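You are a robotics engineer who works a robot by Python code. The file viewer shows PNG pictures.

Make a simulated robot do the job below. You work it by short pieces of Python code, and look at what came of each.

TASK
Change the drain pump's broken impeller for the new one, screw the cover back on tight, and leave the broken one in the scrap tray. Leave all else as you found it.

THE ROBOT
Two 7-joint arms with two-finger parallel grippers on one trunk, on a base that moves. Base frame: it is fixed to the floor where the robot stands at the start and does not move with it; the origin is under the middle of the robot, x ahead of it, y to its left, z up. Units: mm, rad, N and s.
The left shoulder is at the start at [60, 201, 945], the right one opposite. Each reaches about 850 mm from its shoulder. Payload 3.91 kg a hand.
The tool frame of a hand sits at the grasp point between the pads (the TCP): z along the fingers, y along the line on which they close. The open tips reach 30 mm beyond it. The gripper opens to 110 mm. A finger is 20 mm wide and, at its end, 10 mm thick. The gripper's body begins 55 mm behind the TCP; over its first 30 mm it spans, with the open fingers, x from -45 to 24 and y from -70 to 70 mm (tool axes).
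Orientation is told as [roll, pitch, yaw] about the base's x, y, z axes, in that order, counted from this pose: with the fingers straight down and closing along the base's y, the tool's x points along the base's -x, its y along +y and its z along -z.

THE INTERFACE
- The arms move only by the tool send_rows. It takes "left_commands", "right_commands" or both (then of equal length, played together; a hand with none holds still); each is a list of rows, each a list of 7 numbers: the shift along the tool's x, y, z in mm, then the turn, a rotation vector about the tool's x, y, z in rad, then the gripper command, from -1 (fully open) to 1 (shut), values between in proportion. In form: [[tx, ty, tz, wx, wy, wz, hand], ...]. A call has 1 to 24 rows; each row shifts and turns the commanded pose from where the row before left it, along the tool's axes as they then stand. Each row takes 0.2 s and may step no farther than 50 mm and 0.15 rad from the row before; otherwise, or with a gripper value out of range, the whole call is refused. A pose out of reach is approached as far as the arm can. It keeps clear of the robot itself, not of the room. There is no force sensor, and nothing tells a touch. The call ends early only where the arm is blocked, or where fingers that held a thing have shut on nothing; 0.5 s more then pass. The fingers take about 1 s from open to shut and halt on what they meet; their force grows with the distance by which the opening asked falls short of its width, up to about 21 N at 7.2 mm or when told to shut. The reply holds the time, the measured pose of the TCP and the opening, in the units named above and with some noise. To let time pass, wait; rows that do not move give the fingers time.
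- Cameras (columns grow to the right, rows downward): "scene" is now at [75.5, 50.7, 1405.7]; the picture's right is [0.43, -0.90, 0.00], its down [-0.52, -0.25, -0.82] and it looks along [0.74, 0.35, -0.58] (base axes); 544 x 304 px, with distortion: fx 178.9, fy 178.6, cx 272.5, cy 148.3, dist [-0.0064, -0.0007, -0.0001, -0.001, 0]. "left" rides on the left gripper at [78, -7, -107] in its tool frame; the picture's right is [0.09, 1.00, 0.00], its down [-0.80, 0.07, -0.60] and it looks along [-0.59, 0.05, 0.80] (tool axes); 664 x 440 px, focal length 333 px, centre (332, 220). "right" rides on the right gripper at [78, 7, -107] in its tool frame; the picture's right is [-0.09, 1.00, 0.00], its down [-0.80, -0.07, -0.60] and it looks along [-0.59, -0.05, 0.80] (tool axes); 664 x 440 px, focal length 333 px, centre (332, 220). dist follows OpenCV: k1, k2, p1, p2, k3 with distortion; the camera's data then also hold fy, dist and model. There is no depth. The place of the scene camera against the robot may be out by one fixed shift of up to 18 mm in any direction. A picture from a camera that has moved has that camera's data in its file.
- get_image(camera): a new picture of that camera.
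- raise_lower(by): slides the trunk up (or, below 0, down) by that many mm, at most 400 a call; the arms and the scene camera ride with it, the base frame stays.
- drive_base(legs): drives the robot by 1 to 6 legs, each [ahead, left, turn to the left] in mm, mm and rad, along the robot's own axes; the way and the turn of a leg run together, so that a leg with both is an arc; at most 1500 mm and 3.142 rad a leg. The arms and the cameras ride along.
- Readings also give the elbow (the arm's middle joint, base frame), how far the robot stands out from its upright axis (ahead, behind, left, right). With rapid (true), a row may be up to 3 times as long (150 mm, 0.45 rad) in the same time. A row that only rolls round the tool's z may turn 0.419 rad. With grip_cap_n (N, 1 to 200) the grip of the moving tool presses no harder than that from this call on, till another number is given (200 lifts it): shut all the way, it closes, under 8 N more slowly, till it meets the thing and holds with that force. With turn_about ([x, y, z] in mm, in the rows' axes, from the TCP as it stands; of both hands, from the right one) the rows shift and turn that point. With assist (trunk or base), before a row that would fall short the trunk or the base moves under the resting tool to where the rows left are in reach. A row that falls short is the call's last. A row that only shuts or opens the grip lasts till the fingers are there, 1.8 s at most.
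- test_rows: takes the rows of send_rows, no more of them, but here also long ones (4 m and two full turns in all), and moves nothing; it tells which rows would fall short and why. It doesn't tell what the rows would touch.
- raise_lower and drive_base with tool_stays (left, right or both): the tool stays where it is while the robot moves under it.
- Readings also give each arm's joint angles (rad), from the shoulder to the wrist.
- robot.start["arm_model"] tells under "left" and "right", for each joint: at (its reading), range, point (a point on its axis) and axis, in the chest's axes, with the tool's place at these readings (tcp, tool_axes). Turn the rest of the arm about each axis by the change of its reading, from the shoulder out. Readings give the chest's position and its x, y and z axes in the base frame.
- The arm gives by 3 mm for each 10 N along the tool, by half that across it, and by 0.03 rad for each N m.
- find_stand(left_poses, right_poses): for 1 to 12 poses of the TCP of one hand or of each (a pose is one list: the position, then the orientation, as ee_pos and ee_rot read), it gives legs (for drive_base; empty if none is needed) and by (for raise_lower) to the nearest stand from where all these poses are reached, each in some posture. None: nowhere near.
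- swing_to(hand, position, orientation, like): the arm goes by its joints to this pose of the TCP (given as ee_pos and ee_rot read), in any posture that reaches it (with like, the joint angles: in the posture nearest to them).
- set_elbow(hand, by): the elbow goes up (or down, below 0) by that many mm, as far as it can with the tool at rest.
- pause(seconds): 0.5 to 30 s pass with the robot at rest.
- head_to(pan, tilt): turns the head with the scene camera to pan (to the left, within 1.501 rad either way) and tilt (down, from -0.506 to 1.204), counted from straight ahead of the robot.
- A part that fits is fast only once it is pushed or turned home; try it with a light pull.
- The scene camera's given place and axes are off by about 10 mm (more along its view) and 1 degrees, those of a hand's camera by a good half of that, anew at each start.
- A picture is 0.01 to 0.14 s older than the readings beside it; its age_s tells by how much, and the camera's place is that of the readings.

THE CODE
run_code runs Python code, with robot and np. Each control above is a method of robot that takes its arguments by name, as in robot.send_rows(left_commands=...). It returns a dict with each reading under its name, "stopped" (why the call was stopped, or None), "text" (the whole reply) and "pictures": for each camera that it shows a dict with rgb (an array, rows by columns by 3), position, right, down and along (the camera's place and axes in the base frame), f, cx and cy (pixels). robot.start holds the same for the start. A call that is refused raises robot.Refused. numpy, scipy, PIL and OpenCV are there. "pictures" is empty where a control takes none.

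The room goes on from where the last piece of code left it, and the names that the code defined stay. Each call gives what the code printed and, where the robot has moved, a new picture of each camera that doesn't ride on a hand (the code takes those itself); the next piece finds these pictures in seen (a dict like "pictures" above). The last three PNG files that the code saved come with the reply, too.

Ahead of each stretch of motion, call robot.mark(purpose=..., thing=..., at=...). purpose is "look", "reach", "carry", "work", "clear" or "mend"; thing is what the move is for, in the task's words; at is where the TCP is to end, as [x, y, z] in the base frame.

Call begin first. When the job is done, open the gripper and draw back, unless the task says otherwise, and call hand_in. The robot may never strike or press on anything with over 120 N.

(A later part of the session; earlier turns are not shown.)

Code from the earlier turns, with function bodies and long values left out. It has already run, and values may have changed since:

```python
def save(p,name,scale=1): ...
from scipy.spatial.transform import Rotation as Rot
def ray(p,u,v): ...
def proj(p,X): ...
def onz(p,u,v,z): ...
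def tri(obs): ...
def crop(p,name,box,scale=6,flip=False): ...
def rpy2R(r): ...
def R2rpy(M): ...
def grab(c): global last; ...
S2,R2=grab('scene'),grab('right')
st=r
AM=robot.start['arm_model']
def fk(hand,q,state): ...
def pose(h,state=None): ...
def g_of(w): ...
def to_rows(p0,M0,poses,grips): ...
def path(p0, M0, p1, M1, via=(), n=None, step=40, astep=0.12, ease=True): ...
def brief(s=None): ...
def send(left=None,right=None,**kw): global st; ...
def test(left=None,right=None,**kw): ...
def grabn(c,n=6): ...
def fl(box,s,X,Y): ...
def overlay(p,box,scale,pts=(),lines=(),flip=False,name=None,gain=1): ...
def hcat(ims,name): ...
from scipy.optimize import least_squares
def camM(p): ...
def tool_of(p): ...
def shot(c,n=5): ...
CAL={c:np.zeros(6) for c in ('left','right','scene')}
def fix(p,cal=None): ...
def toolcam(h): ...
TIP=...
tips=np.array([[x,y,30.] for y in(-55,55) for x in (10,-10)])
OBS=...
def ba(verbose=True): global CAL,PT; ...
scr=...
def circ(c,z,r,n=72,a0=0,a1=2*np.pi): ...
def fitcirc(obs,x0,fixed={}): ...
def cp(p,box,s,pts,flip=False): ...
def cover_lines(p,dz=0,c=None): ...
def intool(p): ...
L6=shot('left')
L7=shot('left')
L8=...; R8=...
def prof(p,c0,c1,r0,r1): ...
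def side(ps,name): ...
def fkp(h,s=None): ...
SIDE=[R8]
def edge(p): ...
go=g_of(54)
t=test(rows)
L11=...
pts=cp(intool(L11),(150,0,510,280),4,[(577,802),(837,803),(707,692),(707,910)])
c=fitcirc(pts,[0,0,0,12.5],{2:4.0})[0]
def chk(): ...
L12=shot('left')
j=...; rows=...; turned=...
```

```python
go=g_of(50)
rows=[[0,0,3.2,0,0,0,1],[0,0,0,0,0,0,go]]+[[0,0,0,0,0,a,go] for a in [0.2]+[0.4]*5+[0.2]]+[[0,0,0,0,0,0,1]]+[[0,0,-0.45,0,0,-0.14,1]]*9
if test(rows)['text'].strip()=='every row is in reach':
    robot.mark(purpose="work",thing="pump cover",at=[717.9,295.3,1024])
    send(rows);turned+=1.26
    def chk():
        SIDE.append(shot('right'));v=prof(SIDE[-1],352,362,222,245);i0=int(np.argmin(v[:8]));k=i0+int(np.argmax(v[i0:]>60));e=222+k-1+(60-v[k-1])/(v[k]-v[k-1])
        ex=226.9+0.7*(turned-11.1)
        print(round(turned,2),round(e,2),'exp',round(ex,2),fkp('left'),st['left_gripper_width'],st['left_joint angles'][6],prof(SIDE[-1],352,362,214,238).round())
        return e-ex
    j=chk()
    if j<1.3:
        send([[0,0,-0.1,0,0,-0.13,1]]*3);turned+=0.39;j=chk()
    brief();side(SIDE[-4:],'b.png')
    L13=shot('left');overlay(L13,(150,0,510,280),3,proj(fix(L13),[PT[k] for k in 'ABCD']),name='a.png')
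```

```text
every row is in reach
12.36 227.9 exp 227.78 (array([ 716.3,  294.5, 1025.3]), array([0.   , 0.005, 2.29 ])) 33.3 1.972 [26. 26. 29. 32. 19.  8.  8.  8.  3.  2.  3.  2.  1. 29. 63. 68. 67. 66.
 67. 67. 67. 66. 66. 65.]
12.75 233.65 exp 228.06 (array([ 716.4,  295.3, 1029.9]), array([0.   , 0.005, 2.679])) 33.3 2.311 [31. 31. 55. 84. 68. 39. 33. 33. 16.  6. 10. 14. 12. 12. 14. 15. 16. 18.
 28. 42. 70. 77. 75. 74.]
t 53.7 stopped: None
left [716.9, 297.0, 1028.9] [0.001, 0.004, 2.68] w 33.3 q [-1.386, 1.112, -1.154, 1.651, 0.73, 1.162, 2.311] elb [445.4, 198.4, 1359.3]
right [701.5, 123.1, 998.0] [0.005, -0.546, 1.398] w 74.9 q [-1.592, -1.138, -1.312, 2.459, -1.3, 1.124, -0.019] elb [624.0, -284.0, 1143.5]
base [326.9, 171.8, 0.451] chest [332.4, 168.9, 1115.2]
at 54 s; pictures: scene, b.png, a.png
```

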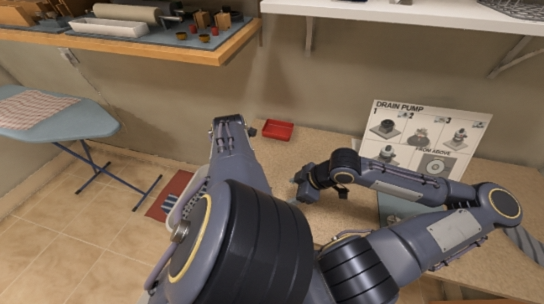

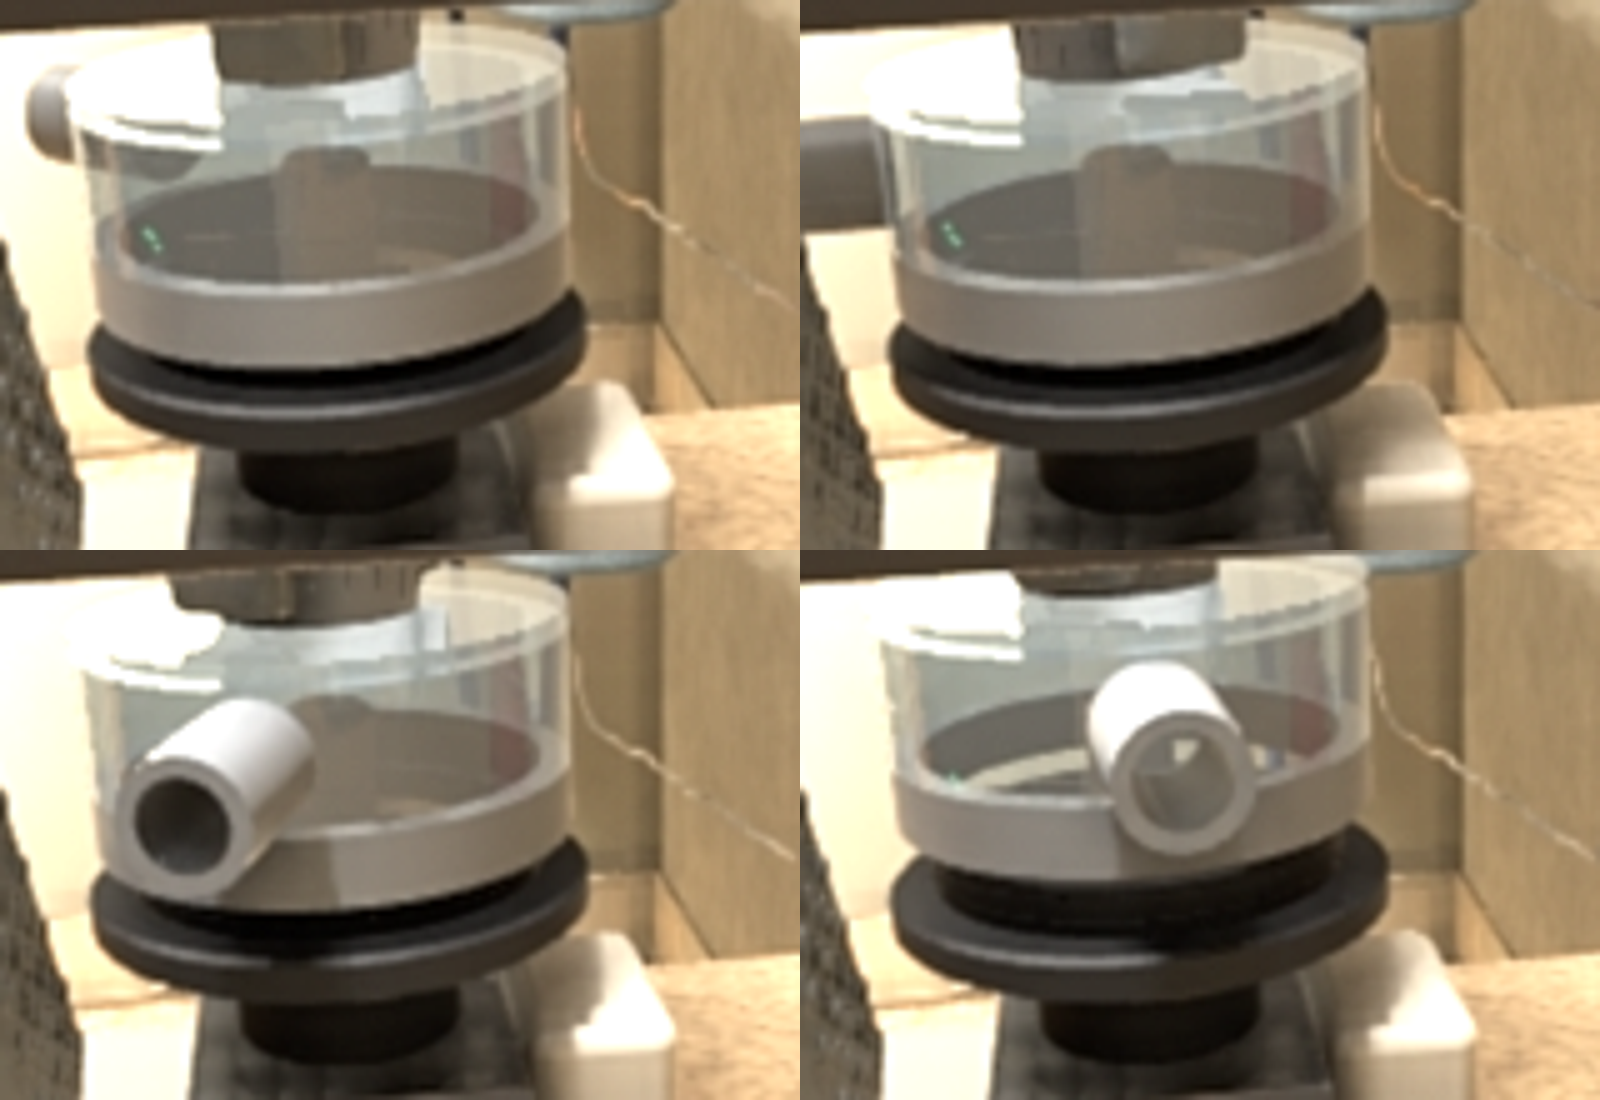

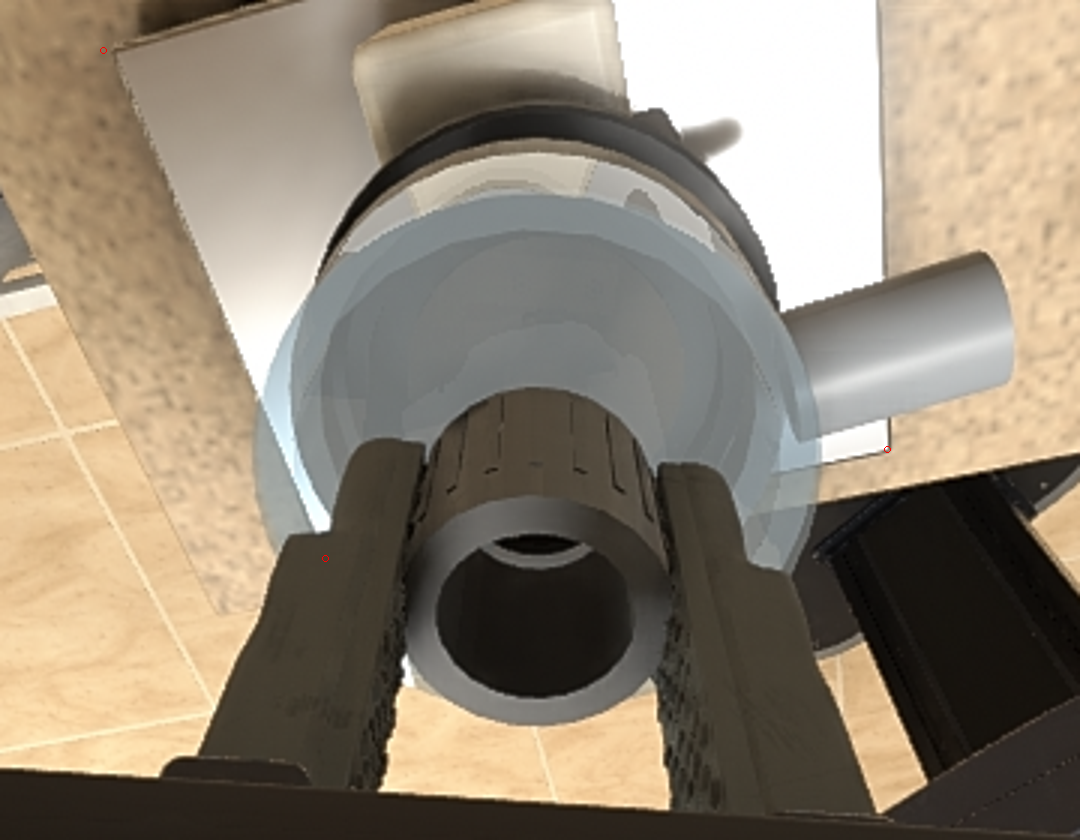

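```python
stFree=st;LFree=L13;RFree=SIDE[-1]
pl,Ml=pose('left')
P1=pl+[0,0,35]
park=[650,530,1100]
poses=path(pl,Ml,P1,Ml,n=3,ease=False)+path(P1,Ml,park,Ml,via=[P1+[0,0,45]],step=38)
LOUT=to_rows(pl,Ml,poses,1)
if test(LOUT)['text'].strip()=='every row is in reach':
    robot.mark(purpose="carry",thing="pump cover",at=park)
    send(LOUT);brief()
    R14=shot('right');S14=shot('scene');L14=shot('left')
    overlay(R14,(290,190,420,290),11,flip=True,gain=1.5,name='a.png')
    overlay(L14,(0,0,664,440),2,flip=True,name='b.png')
    overlay(S14,(200,100,320,230),9,name='c.png')
```

```text
every row is in reach
t 56.5 stopped: None
left [646.7, 527.2, 1099.7] [0.0, 0.005, 2.688] w 33.3 q [-1.11, 0.77, -1.405, 1.721, 0.449, 1.21, 1.887] elb [439.0, 318.7, 1415.3]
right [701.4, 123.0, 998.2] [0.005, -0.548, 1.398] w 74.9 q [-1.588, -1.14, -1.312, 2.459, -1.3, 1.126, -0.023] elb [621.5, -285.2, 1142.4]
base [326.8, 171.7, 0.451] chest [331.5, 167.9, 1114.4]
at 56 s; pictures: scene, a.png, b.png, c.png
```

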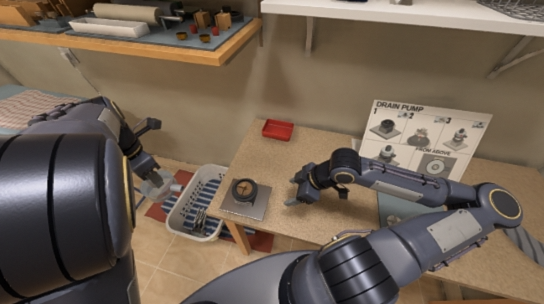

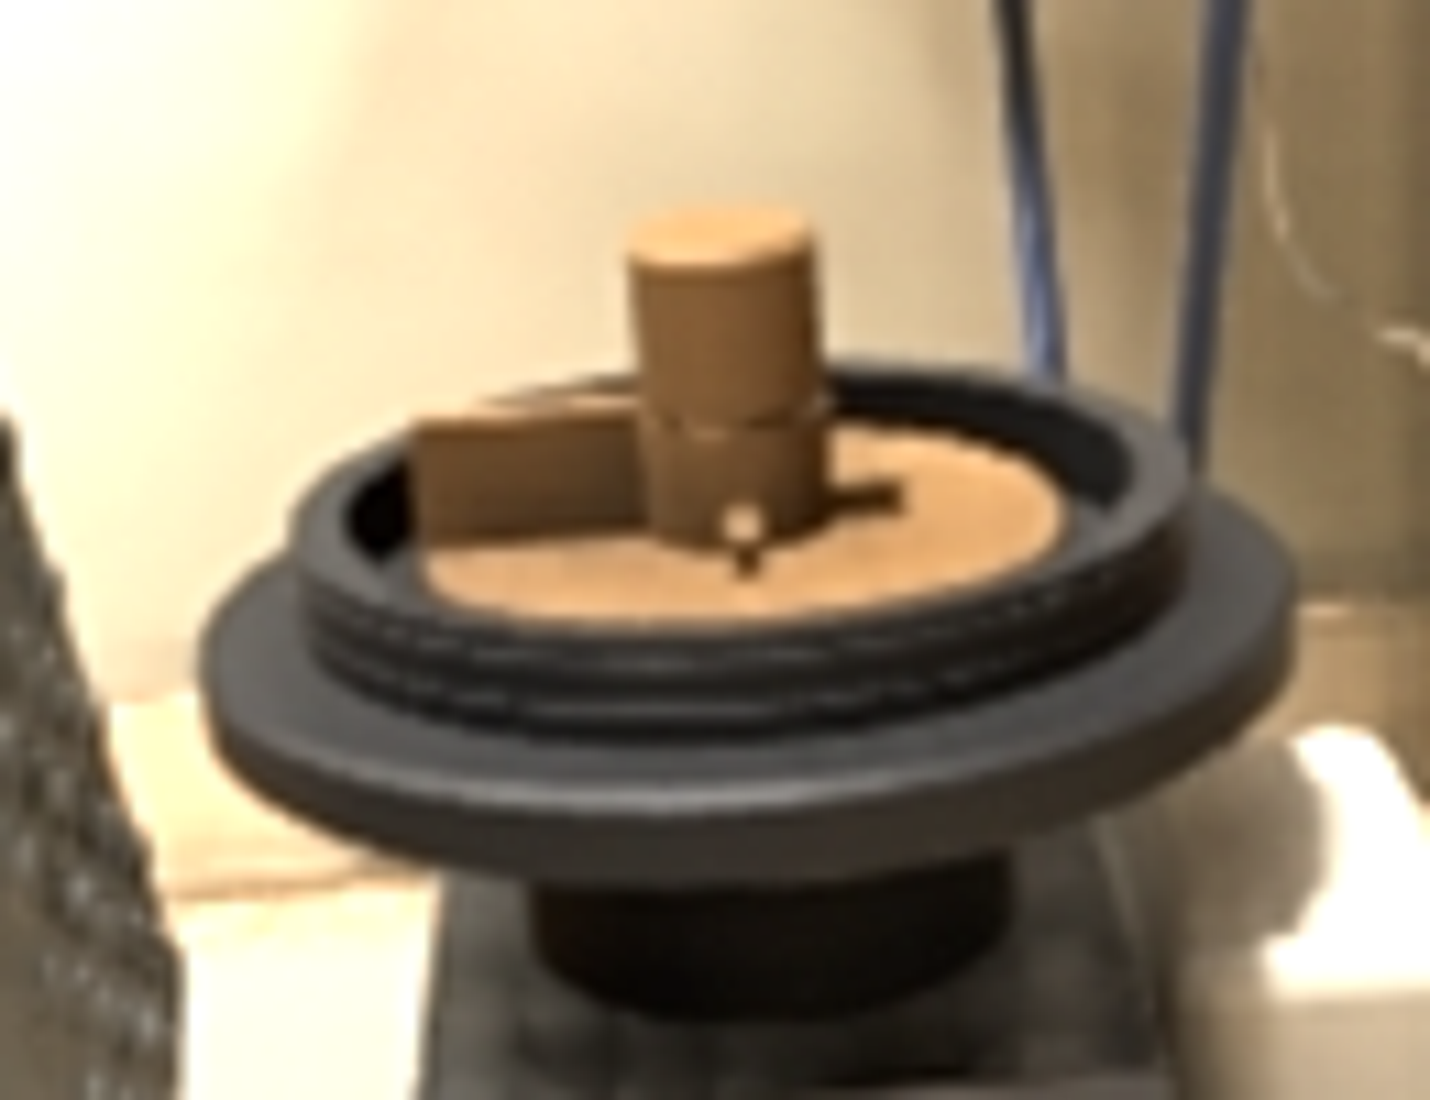

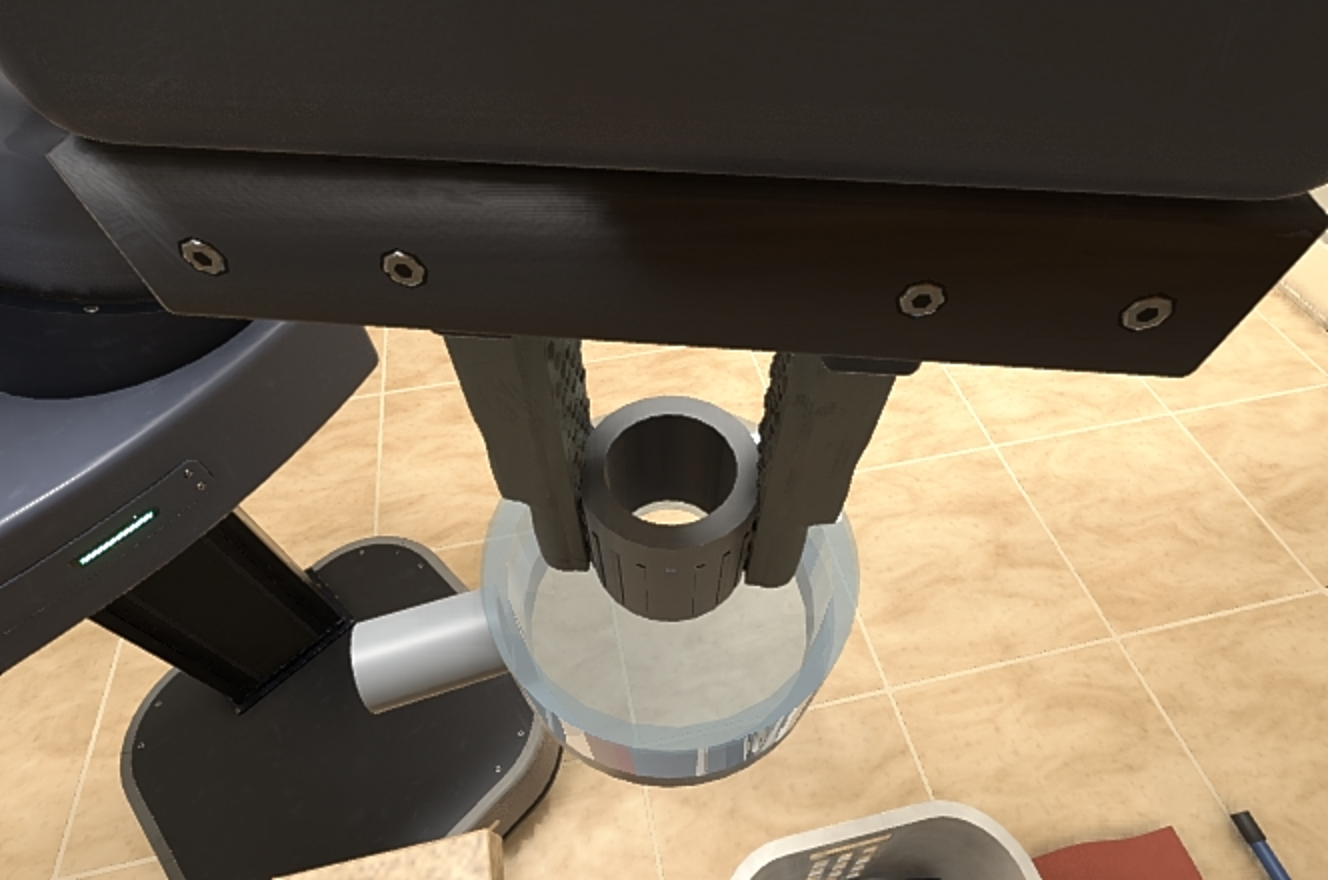

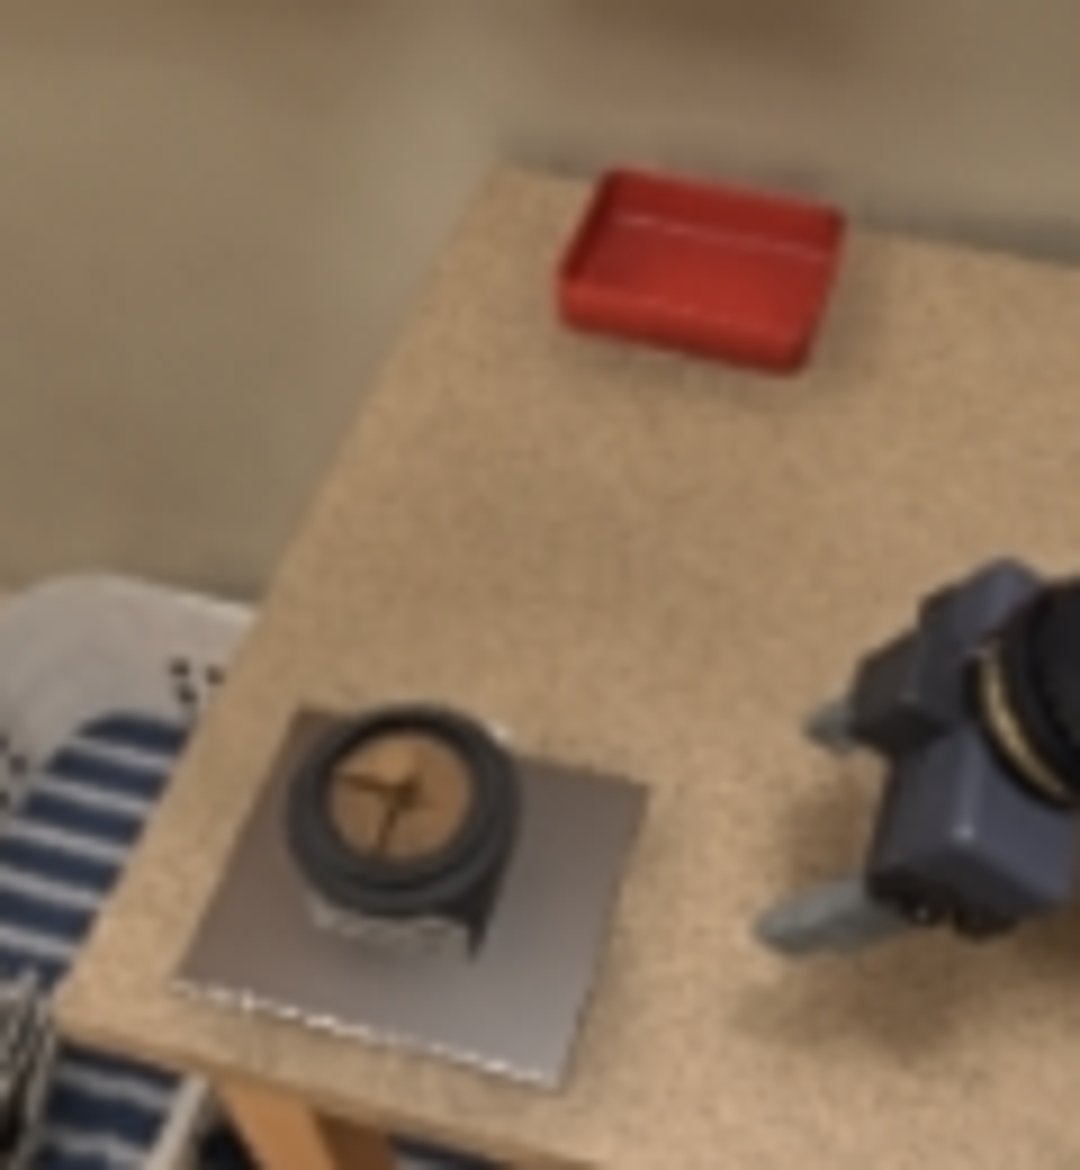

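```python
b8=(180,60,480,310)
OBS['B'].append((R8,*fl(b8,5,247,992)));OBS['C'].append((R8,*fl(b8,5,1124,903)))
OBS['Bb']=[(R8,*fl(b8,5,259,1060))]
del OBS['Bb']
bb=(150,0,510,280)
for p,s,d in ((L6,4,dict(A=(186,540),C=(1338,222))),(L7,4,dict(A=(117,343),C=(1299,438))),(L8,4,dict(B=(165,489),D=(1331,279))),(L13,3,dict(D=(115,48),B=(889,451)))):
    if p is L8: d=dict(B=(165,489),D=(1331,279))
    for k,(X,Y) in d.items():OBS[k].append((p,150+X/s,Y/s))
def ba2():
    global CAL,PT
    names=list(OBS);pics=[]
    for k in names:
        for p,u,v in OBS[k]:
            if not any(p is q for q in pics):pics.append(p)
    idx=lambda p:[i for i,q in enumerate(pics) if q is p][0]
    n0=22+3*len(names)
    x0=np.r_[CAL['left'],CAL['right'],CAL['scene'],[22.4,25,46,-62],np.concatenate([tri([(fix(p),u,v) for p,u,v in OBS[k]])[0] for k in names]),np.zeros(6*len(pics))]
    def res(x):
        cal={'left':x[:6],'right':x[6:12],'scene':x[12:18]};r=[]
        sx,y1,y2,sz=x[18:22]
        for h in('left','right'):
            r+=list(cal[h][:3]/3.5)+list(cal[h][3:]/0.007)
            q=fix(toolcam(h),cal)
            r+=list(((proj(q,tips)-TIP[h])/0.8).ravel())
            r+=list(((proj(q,[[sx,-y2,sz],[sx,-y1,sz],[sx,y1,sz],[sx,y2,sz]])-scr[h])/0.4).ravel())
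        r+=list(cal['scene'][:3]/12)+list(cal['scene'][3:]/0.015)
        qs=[]
        for i,p in enumerate(pics):
            e=x[n0+6*i:n0+6*i+6];r+=list(e[:3]/0.9)+list(e[3:]/0.0015)
            qs.append(fix(p,{p['cam']:cal[p['cam']]+e}))
        for i,k in enumerate(names):
            for p,u,v in OBS[k]:r+=list((proj(qs[idx(p)],x[22+3*i:25+3*i])-(u,v))/0.6)
        zs=[x[24+3*names.index(k)] for k in 'ABCD'];r+=list((np.array(zs)-np.mean(zs))/0.2)
        return np.array(r)
    s=least_squares(res,x0,x_scale='jac',max_nfev=15);x=s.x
    CAL={'left':x[:6],'right':x[6:12],'scene':x[12:18]};PT={k:x[22+3*i:25+3*i] for i,k in enumerate(names)}
    sd=np.sqrt(np.diag(np.linalg.inv(s.jac.T@s.jac)))
    print(s.cost,CAL,sd[:12])
    for i,k in enumerate(names):print(k,PT[k].round(1),sd[22+3*i:25+3*i].round(1))
ba2()
AX=PT['inlet'][:2]
b14=(290,190,420,290)
def at_axis(p,u,v,c=None,off=0):
    c=AX if c is None else c
    o,d=ray(fix(p),u,v);h=np.r_[c-o[:2],0];D=np.linalg.norm(h);h/=D
    return o+d*(D-off)/(d@h)
for n_,(X,Y,off) in dict(hubtop=(720,237,0),hubL=(630,243,0),hubR=(815,231,0),vane_top=(414,428,0),vane_bot=(424,547,0),vane_top_in=(640,412,0),discR=(1063,512,0),neckL=(293,545,0),neckR=(1190,470,0),flL=(198,675,0),flR=(1297,578,0)).items():
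    print(n_,at_axis(R14,*fl(b14,11,X,Y),off=off).round(1))
print('table',at_axis(R8,*fl(b8,5,259,1062),c=PT['B'][:2]),at_axis(R8,*fl(b8,5,1128,975),c=PT['C'][:2]))
bs=(200,100,320,230)
print('trayA',tri([(fix(R2),481/2,437/2),(fix(S14),200+555/9,100+277/9)]),'trayB',tri([(fix(R2),443/2,517/2),(fix(S14),200+610/9,100+165/9)]))
for X,Y in [(555,277),(610,165),(848,208),(815,324)]:print(onz(fix(S14),200+X/9,100+Y/9,892).round())
for X,Y in [(560,328),(803,378)]:print(onz(fix(S14),200+X/9,100+Y/9,861).round())
```

```text
37.04611957434473 {'left': array([ 1.46 ,  2.653,  4.851, -0.008, -0.   , -0.001]), 'right': array([ 3.056, -4.428,  1.176,  0.001,  0.008,  0.   ]), 'scene': array([ 3.37 ,  8.92 , 20.934, -0.002, -0.003, -0.005])} [0.218 0.361 0.352 0.002 0.002 0.001 0.325 0.348 0.357 0.002 0.002 0.001]
inlet [ 717.3  295.2 1016.9] [0.5 0.5 0.9]
A [661.4 387.2 873.3] [0.5 0.6 0.9]
D [797.2 366.6 873.4] [0.6 0.6 0.9]
C [772.1 202.5 873.5] [0.5 0.6 0.9]
B [636.9 222.5 873.5] [0.6 0.6 0.9]
far [1213.9  349.4  857.5] [5.9 1.4 4.6]
hubtop [718.1 295.1 973.9]
hubL [710.8 296.2 973.9]
hubR [725.7 293.9 973.8]
vane_top [691.9 299.2 959.6]
vane_bot [691.7 299.2 949.2]
vane_top_in [710.4 296.3 959.6]
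discR [744.9 290.9 948.2]
neckL [681.  300.9 950.3]
neckR [755.7 289.2 951.1]
flL [671.8 302.3 939.4]
flR [764.6 287.8 940.7]
table [637.055 222.513 863.024] [772.783 202.14  862.436]
trayA (array([1011.283,  281.375,  949.015]), [8.2, 8.2]) trayB (array([1163.824,  266.806,  907.359]), [0.7, 0.7])
[1080.  288.  892.]
[1183.  269.  892.]
[1158.  122.  892.]
[1058.  138.  892.]
[1070.  285.  861.]
[1045.  142.  861.]
at 56 s; pictures: none, as the robot has not moved
```

```python
pr,Mr=pose('right')
YAW=0.635
tgt=[717.5,295.2,1020]
rr=to_rows(pr,Mr,path(pr,Mr,tgt,rpy2R([0,0,YAW]),via=[[708,190,1065],[717.5,295,1075]],step=30),g_of(40))
if test(right=rr)['text'].strip()=='every row is in reach':
    robot.mark(purpose="reach",thing="broken impeller",at=[717.5,295.2,992])
    send(right=rr);brief();print(fkp('right'))
    R15=shot('right');print(tool_of(R15)[0],R2rpy(tool_of(R15)[1]))
    q=fix(R15)
    overlay(R15,(215,40,445,240),6,[],[proj(q,circ(AX,z,r)) for z,r in ((974,7.5),(949,26.5),(950.5,37.5),(940,46.5))],name='a.png')
```

```text
right hand would fall short: row 5, 6, 7, 8, 9 (row 5: joint 1 at its end (1 is at the shoulder); short by 12.0 mm and 0.052 rad; another posture of the arm reaches the last pose; with assist the robot looks for a place from which the rows are in reach)
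at 56 s; pictures: scene
```

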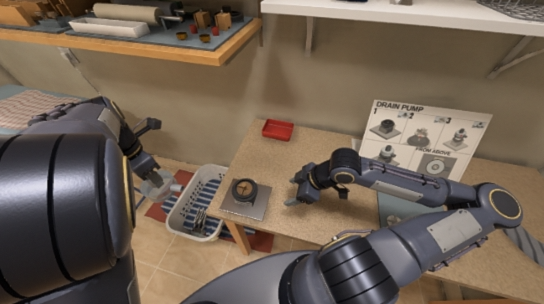

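```python
def ik(h,pos,M,q0,fixj=None,s=None):
    s=s or st;rg=np.array(AM[h]['range']);q0=np.clip(q0,rg[:,0]+1e-3,rg[:,1]-1e-3)
    def res(q):
        p_,M_,_=fk(h,q,s)
        r=list(p_-pos)+list(200*Rot.from_matrix(M_.T@M).as_rotvec())+list(0.3*(q-q0))
        if fixj:r.append(100*(q[fixj[0]]-fixj[1]))
        return r
    o=least_squares(res,q0,bounds=(rg[:,0],rg[:,1]),max_nfev=60)
    return o.x,np.linalg.norm(o.fun[:6])
for nm,pos,rpy in (('pump',[717.5,295.2,1000],[0,0,0.635]),('tray',[1092,200,912],[0,-0.25,0.3]),('new',[690,-270,915],[0,0,-0.93])):
    for q0 in ([-1.9,-1,-1.5,1.9,-1,1.2,0],[-0.5,0.6,0,1.9,0,1,0],[0.8,0.8,1.3,1.9,-0.8,1,0]):
        for j5 in (-1.2,-0.8,-0.4,0):
            q,e=ik('right',np.array(pos),rpy2R(rpy),np.array(q0,float),(4,j5))
            if e<0.5 and abs(q[4]-j5)<0.05:print(nm,q.round(2),fk('right',q,st)[2][3].round())
```

```text
pump [ 0.35  1.03  1.21  1.87 -1.2   1.45  1.15] [ 785.   -7. 1242.]
pump [-0.    0.69  0.61  1.87 -0.8   1.05  0.89] [ 705.   24. 1359.]
pump [-0.48  0.6  -0.02  1.87 -0.4   0.87  0.57] [ 631.   73. 1406.]
pump [-0.87  0.67 -0.54  1.87 -0.    0.82  0.22] [ 569.  123. 1418.]
pump [ 0.35  1.03  1.21  1.87 -1.2   1.45  1.15] [ 785.   -7. 1242.]
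pump [-0.    0.69  0.61  1.87 -0.8   1.05  0.89] [ 705.   24. 1359.]
pump [-0.48  0.6  -0.02  1.87 -0.4   0.87  0.57] [ 631.   73. 1406.]
pump [-0.87  0.67 -0.54  1.87 -0.    0.82  0.22] [ 569.  123. 1418.]
tray [ 0.41  1.23  0.76  0.82 -1.2   1.13  0.4 ] [ 805.   -5. 1175.]
tray [ 0.28  1.15  0.36  0.82 -0.8   1.    0.31] [ 795.   26. 1213.]
tray [ 0.14  1.13 -0.02  0.81 -0.4   0.92  0.16] [ 784.   63. 1234.]
tray [ 0.01  1.16 -0.38  0.81 -0.    0.89 -0.01] [ 772.  102. 1241.]
tray [ 0.41  1.23  0.76  0.82 -1.2   1.13  0.4 ] [ 805.   -5. 1175.]
tray [ 0.28  1.15  0.36  0.82 -0.8   1.    0.31] [ 795.   26. 1213.]
tray [ 0.14  1.13 -0.02  0.81 -0.4   0.92  0.16] [ 784.   63. 1234.]
tray [ 0.01  1.16 -0.38  0.81 -0.    0.89 -0.01] [ 772.  102. 1241.]
new [-0.77 -0.79 -1.69  1.99 -1.2   1.03  0.96] [ 422. -279. 1280.]
new [-0.98 -0.45 -2.12  1.99 -0.8   0.71  0.69] [ 494. -222. 1358.]
new [ 2.17  0.45  1.02  1.99 -0.8   0.7   0.69] [ 494. -222. 1358.]
new [ 1.72  0.3   0.44  1.99 -0.4   0.57  0.36] [ 548. -180. 1383.]
new [ 1.13  0.29 -0.26  1.99  0.    0.53  0.02] [ 593. -145. 1389.]
new [ 2.17  0.45  1.02  1.99 -0.8   0.71  0.69] [ 494. -222. 1358.]
new [ 1.72  0.3   0.44  1.99 -0.4   0.57  0.36] [ 548. -180. 1383.]
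new [ 1.13  0.29 -0.25  1.99 -0.    0.53  0.02] [ 593. -145. 1389.]
at 56 s; pictures: none, as the robot has not moved
```

```python
q0=np.array(st['right_joint angles'])
for j5 in (-0.7,-1.0):
    q1,e=ik('right',np.array([717.5,295.2,1045]),rpy2R([0,0,YAW]),np.array([-0.1,0.66,0.45,1.87,-0.7,1.0,0.8]),(4,j5));print(q1,e)
    for t in np.linspace(0,1,11):
        p_,M_,J=fk('right',q0+(q1-q0)*t,st);print(round(t,1),p_.round(),(p_+30*M_[:,2]).round(),M_[:,2].round(2),J[3].round())
```

```text
[-0.024  0.602  0.632  1.823 -0.7    1.151  0.821] 0.0002832564600882373
0.0 [701. 120. 998.] [704. 136. 972.] [ 0.09  0.51 -0.85] [ 624. -290. 1141.]
0.1 [ 742.   81. 1045.] [ 751.   94. 1020.] [ 0.28  0.42 -0.86] [ 579. -298. 1200.]
0.2 [ 764.   55. 1097.] [ 777.   64. 1071.] [ 0.43  0.3  -0.85] [ 539. -287. 1258.]
0.3 [ 773.   48. 1144.] [ 789.   54. 1119.] [ 0.53  0.18 -0.83] [ 509. -260. 1312.]
0.4 [ 776.   63. 1178.] [ 793.   65. 1154.] [ 0.59  0.08 -0.8 ] [ 492. -220. 1360.]
0.5 [ 775.   94. 1193.] [ 793.   94. 1169.] [ 0.6   0.01 -0.8 ] [ 492. -172. 1398.]
0.6 [ 774.  136. 1186.] [ 791.  134. 1162.] [ 0.57 -0.05 -0.82] [ 508. -120. 1423.]
0.7 [ 770.  180. 1160.] [ 785.  178. 1134.] [ 0.5  -0.07 -0.86] [ 539.  -72. 1435.]
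0.8 [ 759.  223. 1121.] [ 771.  221. 1093.] [ 0.38 -0.08 -0.92] [ 582.  -32. 1431.]
0.9 [ 741.  261. 1079.] [ 748.  259. 1050.] [ 0.21 -0.05 -0.98] [ 633.   -3. 1411.]
1.0 [ 718.  295. 1045.] [ 718.  295. 1015.] [ 0. -0. -1.] [ 685.   12. 1377.]
[ 0.272  0.839  1.122  1.823 -1.     1.401  1.049] 0.0009202718119590706
0.0 [701. 120. 998.] [704. 136. 972.] [ 0.09  0.51 -0.85] [ 624. -290. 1141.]
0.1 [ 750.   71. 1055.] [ 760.   82. 1029.] [ 0.34  0.38 -0.86] [ 571. -298. 1208.]
0.2 [ 772.   39. 1117.] [ 788.   45. 1092.] [ 0.53  0.2  -0.82] [ 526. -282. 1274.]
0.3 [ 778.   36. 1171.] [ 797.   37. 1148.] [ 0.64  0.04 -0.77] [ 496. -245. 1333.]
0.4 [ 778.   61. 1204.] [ 798.   58. 1183.] [ 0.7  -0.09 -0.71] [ 486. -193. 1383.]
0.5 [ 777.  104. 1209.] [ 798.   99. 1188.] [ 0.7  -0.17 -0.69] [ 499. -136. 1417.]
0.6 [ 776.  153. 1186.] [ 796.  147. 1165.] [ 0.67 -0.2  -0.72] [ 533.  -81. 1434.]
0.7 [ 769.  199. 1145.] [ 787.  193. 1121.] [ 0.58 -0.21 -0.78] [ 583.  -36. 1430.]
0.8 [ 755.  238. 1098.] [ 768.  233. 1072.] [ 0.44 -0.18 -0.88] [ 642.   -8. 1406.]
0.9 [ 734.  270. 1061.] [ 742.  267. 1032.] [ 0.24 -0.12 -0.96] [ 702.    0. 1362.]
1.0 [ 718.  295. 1045.] [ 718.  295. 1015.] [ 0. -0. -1.] [ 752.  -10. 1303.]
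at 56 s; pictures: none, as the robot has not moved
```

```python
robot.mark(purpose="reach",thing="broken impeller",at=[717.5,295.2,1028])
st=robot.swing_to(hand='right',position=[717.5,295.2,1028],orientation=[0,0,YAW],like=[-0.05,0.62,0.56,1.85,-0.7,1.08,0.82])
brief();print(fkp('right'))
R15=shot('right');print(tool_of(R15)[0],R2rpy(tool_of(R15)[1]));st15=st
q=fix(R15)
overlay(R15,(215,40,445,240),6,[],[proj(q,circ(AX,z,r)) for z,r in ((974,7.5),(949,26.5),(950.5,37.5),(940,46.5))],name='a.png')
```

```text
t 60.6 stopped: None
left [646.3, 530.2, 1098.6] [0.002, 0.005, 2.688] w 33.3 q [-1.112, 0.768, -1.407, 1.724, 0.449, 1.208, 1.887] elb [439.0, 318.7, 1415.3]
right [715.5, 296.8, 1027.7] [0.0, 0.003, 0.635] w 74.9 q [-0.082, 0.597, 0.525, 1.855, -0.675, 1.072, 0.798] elb [678.0, 21.7, 1383.6]
base [326.8, 171.7, 0.451] chest [331.7, 169.6, 1114.6]
(array([ 716.5,  294.3, 1028.5]), array([ 0.002, -0.001,  0.634]))
[ 718.429  296.13  1028.025] [-0.     0.001  0.636]
at 61 s; pictures: scene, a.png
```

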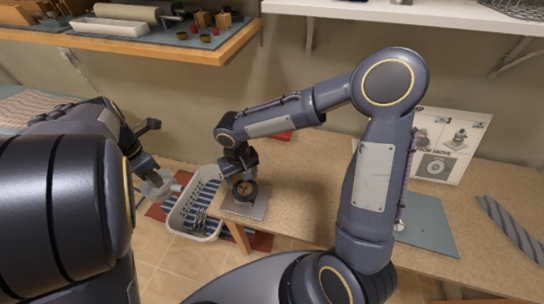

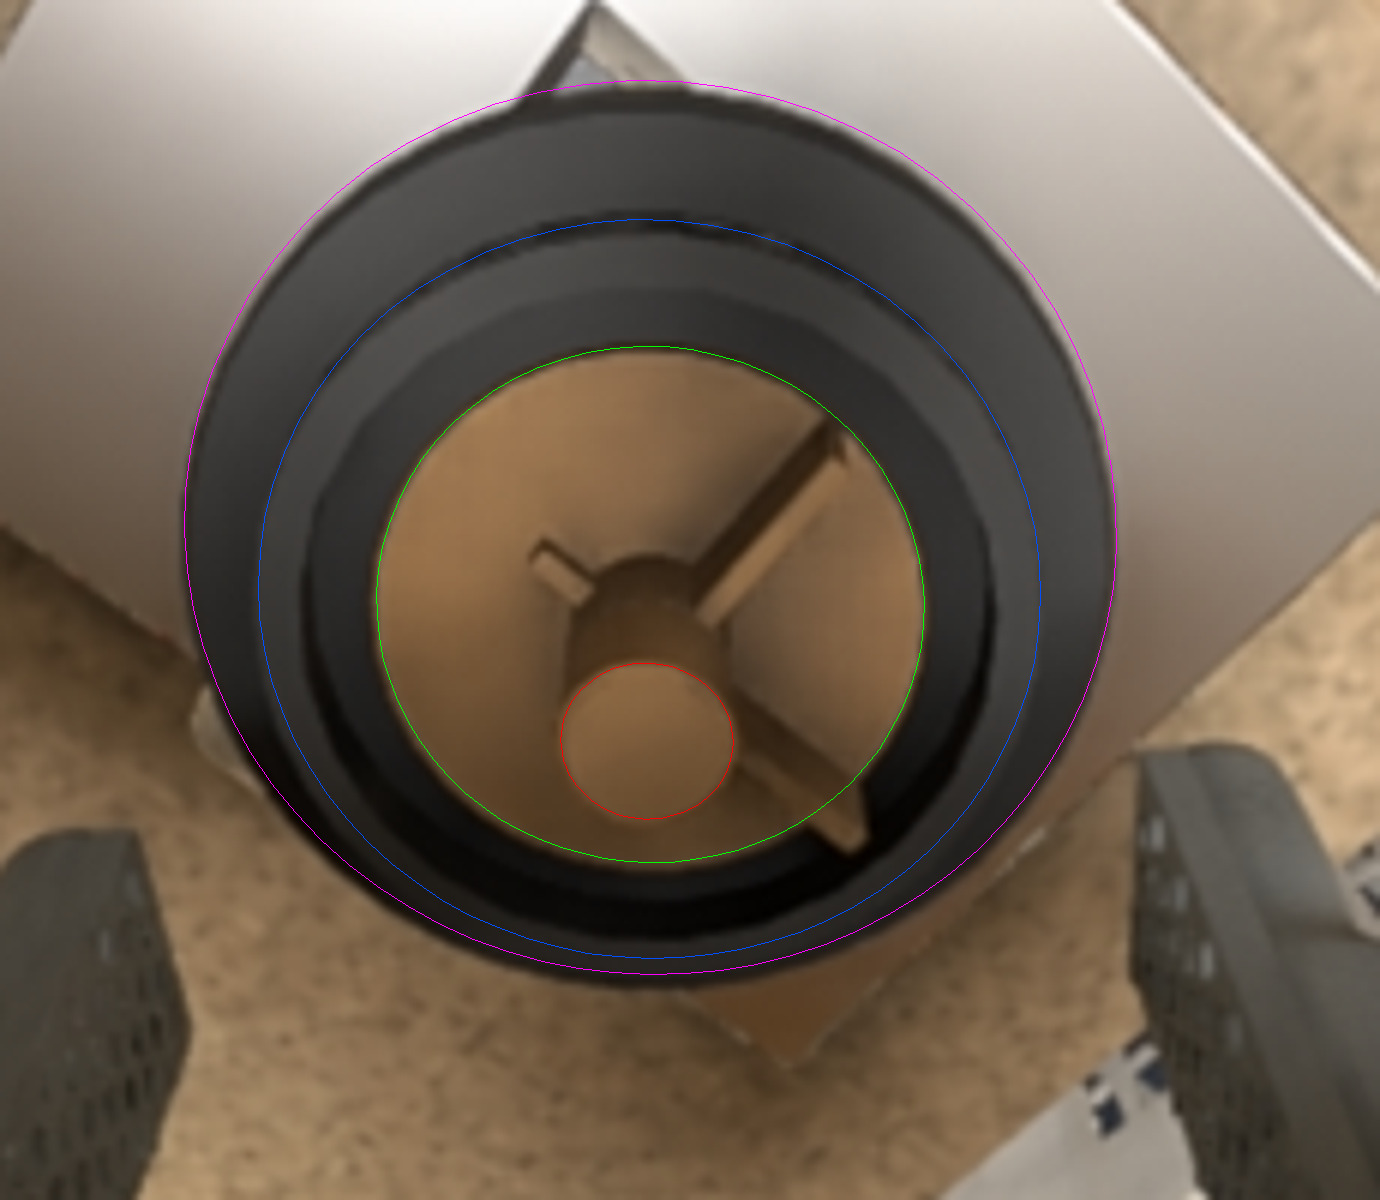

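```python
b15=(215,40,445,240)
h=fitcirc(cp(intool(R15),b15,6,[(559,742),(738,745),(648,663),(648,824)]),[0,0,54,7.5],{2:54.0})[0];print(h)
robot.mark(purpose="reach",thing="broken impeller",at=[717.5,295.2,992])
send(right=[[float(h[0]),float(h[1]),8,0,0,0,g_of(40)],[0,0,12,0,0,0,g_of(30)],[0,0,10,0,0,0,g_of(28)],[0,0,6,0,0,0,g_of(28)],[0,0,0,0,0,0,1]])
brief();print(fkp('right'))
R16=shot('right');st16=st;print(tool_of(R16)[0],R2rpy(tool_of(R16)[1]))
overlay(R16,(200,50,460,290),5,name='a.png',gain=1.3)
```

```text
[ 1.19  0.05 54.    7.77]
t 62.6 stopped: None
left [646.3, 530.4, 1098.6] [0.002, 0.005, 2.688] w 33.3 q [-1.112, 0.768, -1.407, 1.724, 0.449, 1.208, 1.887] elb [439.0, 318.7, 1415.3]
right [716.4, 295.7, 991.9] [0.001, 0.005, 0.637] w 15.0 q [-0.086, 0.66, 0.478, 1.89, -0.731, 0.983, 0.833] elb [690.4, 39.1, 1372.3]
base [326.8, 171.8, 0.451] chest [331.7, 169.8, 1114.6]
(array([716.1, 294. , 993.1]), array([0.003, 0.003, 0.636]))
[716.448 295.554 993.074] [0.002 0.005 0.638]
at 63 s; pictures: scene, a.png
```

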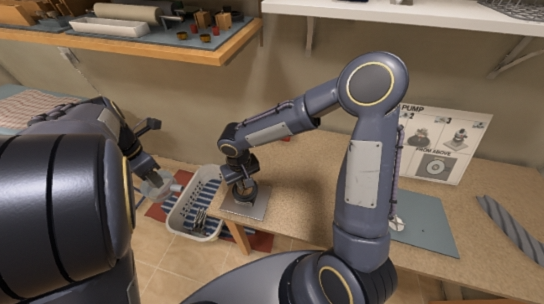

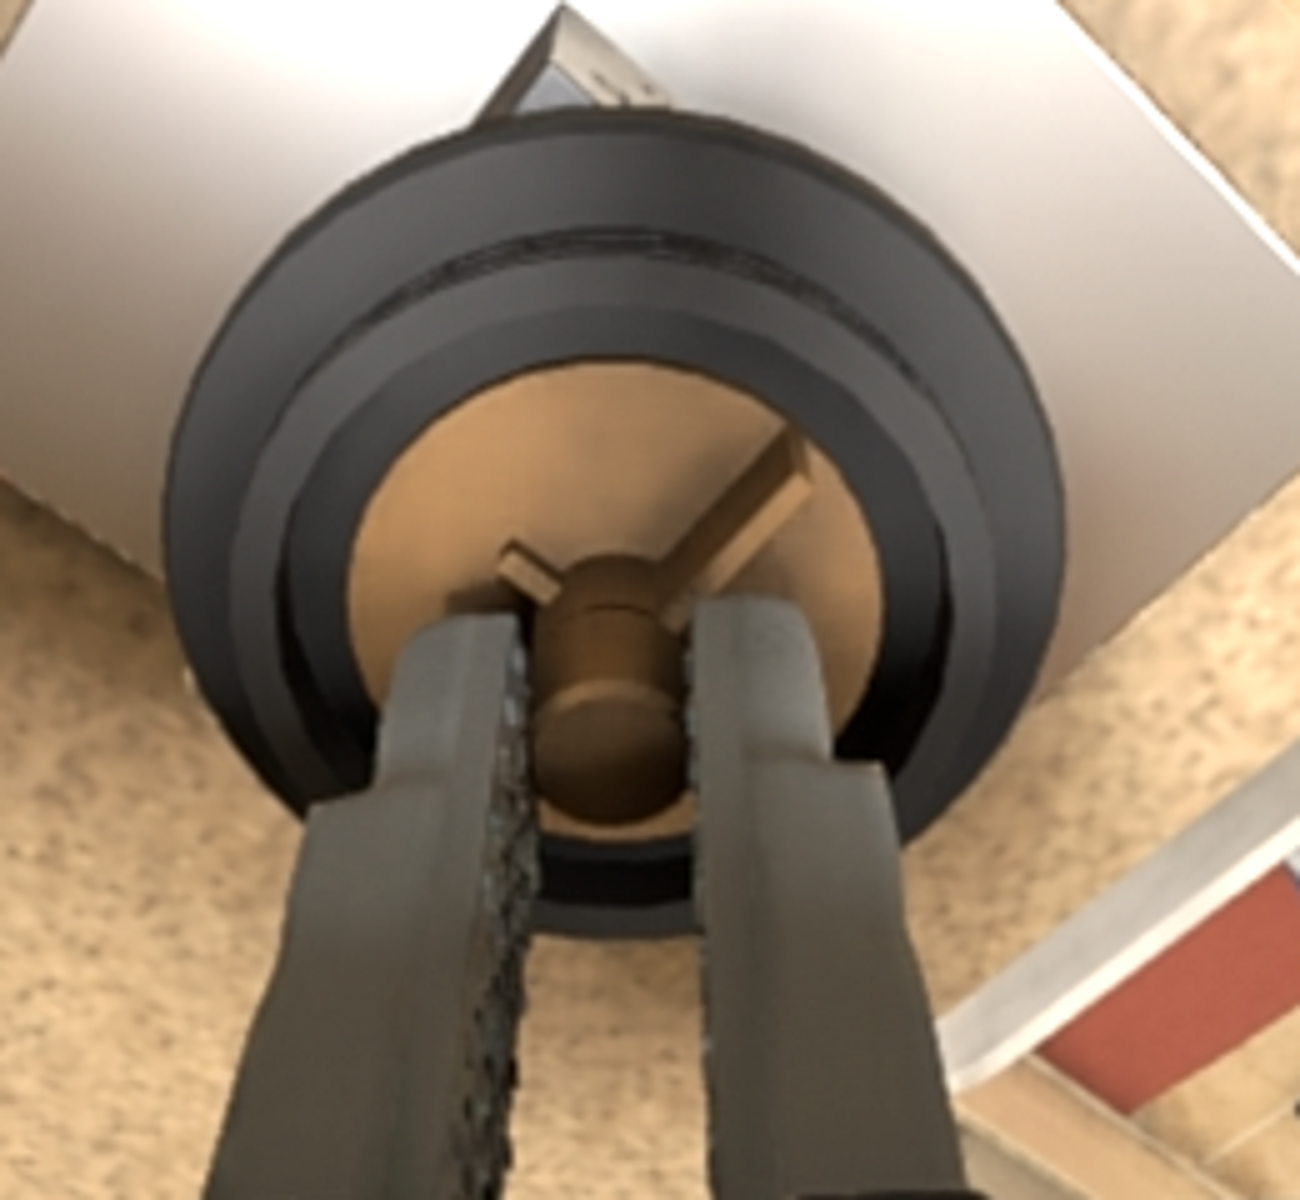

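```python
robot.mark(purpose="work",thing="broken impeller",at=[717,295.2,1017])
send(right=[[0,0,-2.5,0,0,0,1]]*4);brief();print(fkp('right'))
R17=shot('right');st17=st
overlay(R17,(200,50,460,290),4,name='a.png',gain=1.3)
d=np.abs(R17['rgb'][125:165,290:350].astype(float)-R16['rgb'][125:165,290:350]).mean();print(d)
```

```text
t 63.8 stopped: None
left [646.3, 530.4, 1098.6] [0.002, 0.005, 2.688] w 33.3 q [-1.112, 0.768, -1.407, 1.724, 0.449, 1.208, 1.887] elb [439.0, 318.7, 1415.3]
right [715.8, 295.1, 1002.9] [0.004, 0.002, 0.636] w 15.0 q [-0.084, 0.639, 0.489, 1.885, -0.712, 1.004, 0.819] elb [683.9, 31.6, 1376.4]
base [326.9, 171.8, 0.451] chest [331.8, 169.9, 1114.6]
(array([ 716.1,  293.2, 1002.6]), array([0.004, 0.003, 0.637]))
2.3969444444444443
at 64 s; pictures: scene, a.png
```

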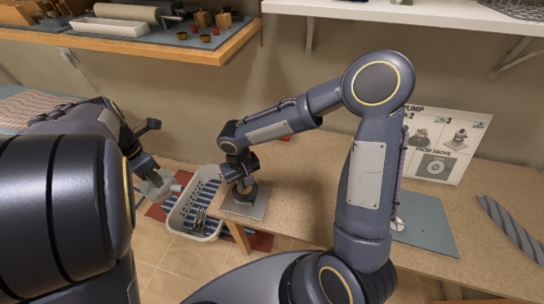

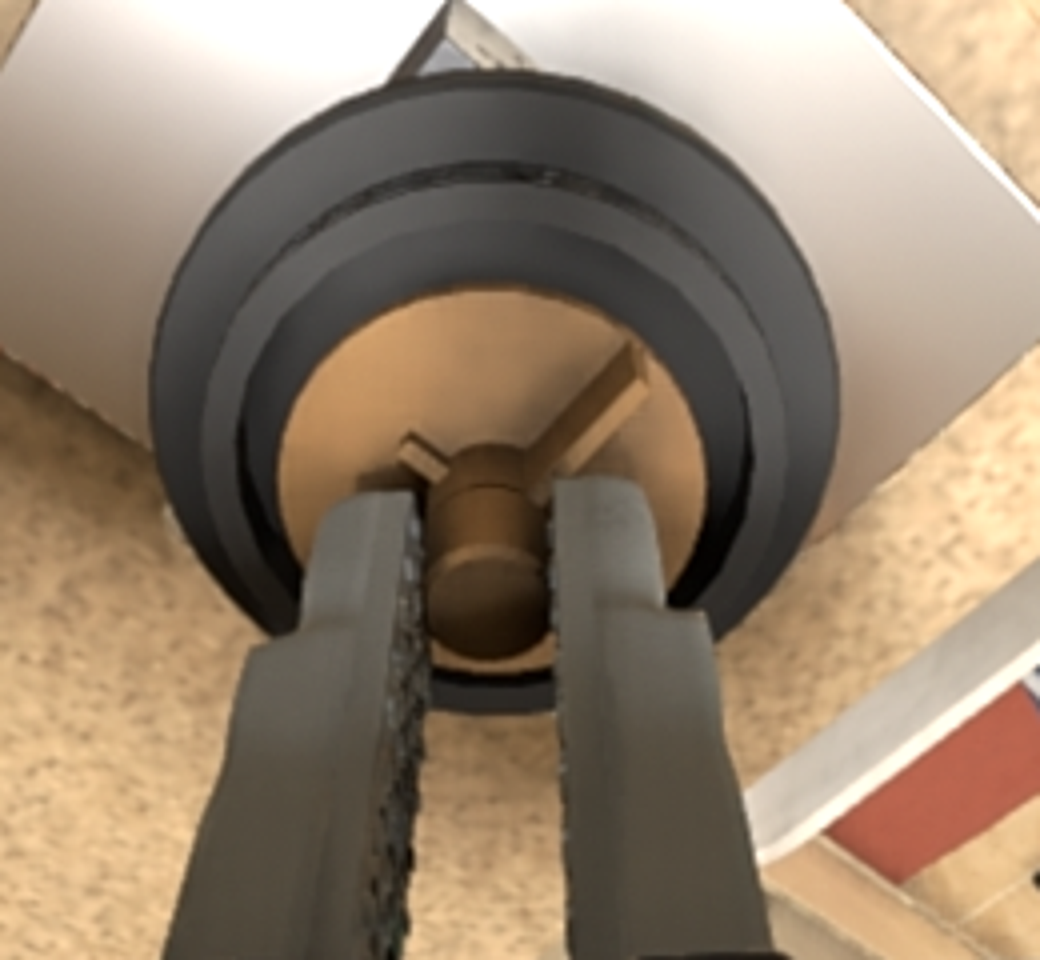

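```python
pr,Mr=pose('right')
P1=pr+[0,0,26]
tgt=[1097,201,968];Mt=rpy2R([0,-0.2,0.25])
poses=path(pr,Mr,P1,Mr,n=2,ease=False)+path(P1,Mr,tgt,Mt,via=[P1+[10,0,35],[1070,205,1040]],step=40)
rr=to_rows(pr,Mr,poses,1)
ok=test(right=to_rows(pr,Mr,poses+path(np.array(tgt,float),Mt,[1097,201,914],Mt,n=3),1))['text'].strip()=='every row is in reach'
if ok:
    robot.mark(purpose="carry",thing="broken impeller",at=[1097,201,917])
    send(right=rr);brief();print(fkp('right'))
    R18=shot('right');S18=shot('scene')
    q=fix(R18)
    overlay(R18,(0,0,664,330),2,[],[proj(q,[[1080,288,892],[1183,269,892],[1158,122,892],[1058,138,892],[1080,288,892]]),proj(q,circ([1106,203],864,27))],name='a.png')
    overlay(S18,(200,100,320,230),8,name='c.png')
```

```text
every row is in reach
t 67.6 stopped: None
left [646.6, 529.8, 1098.7] [0.002, 0.005, 2.688] w 33.3 q [-1.115, 0.766, -1.408, 1.724, 0.447, 1.21, 1.887] elb [439.3, 317.3, 1416.5]
right [1095.0, 200.1, 969.8] [-0.008, -0.202, 0.247] w 15.0 q [0.218, 1.101, 0.319, 0.709, -0.712, 1.176, 0.286] elb [788.3, 42.7, 1234.8]
base [326.8, 171.7, 0.451] chest [333.7, 171.2, 1114.1]
(array([1095.8,  200.4,  971.9]), array([-0.005, -0.204,  0.249]))
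at 68 s; pictures: scene, a.png, c.png
```

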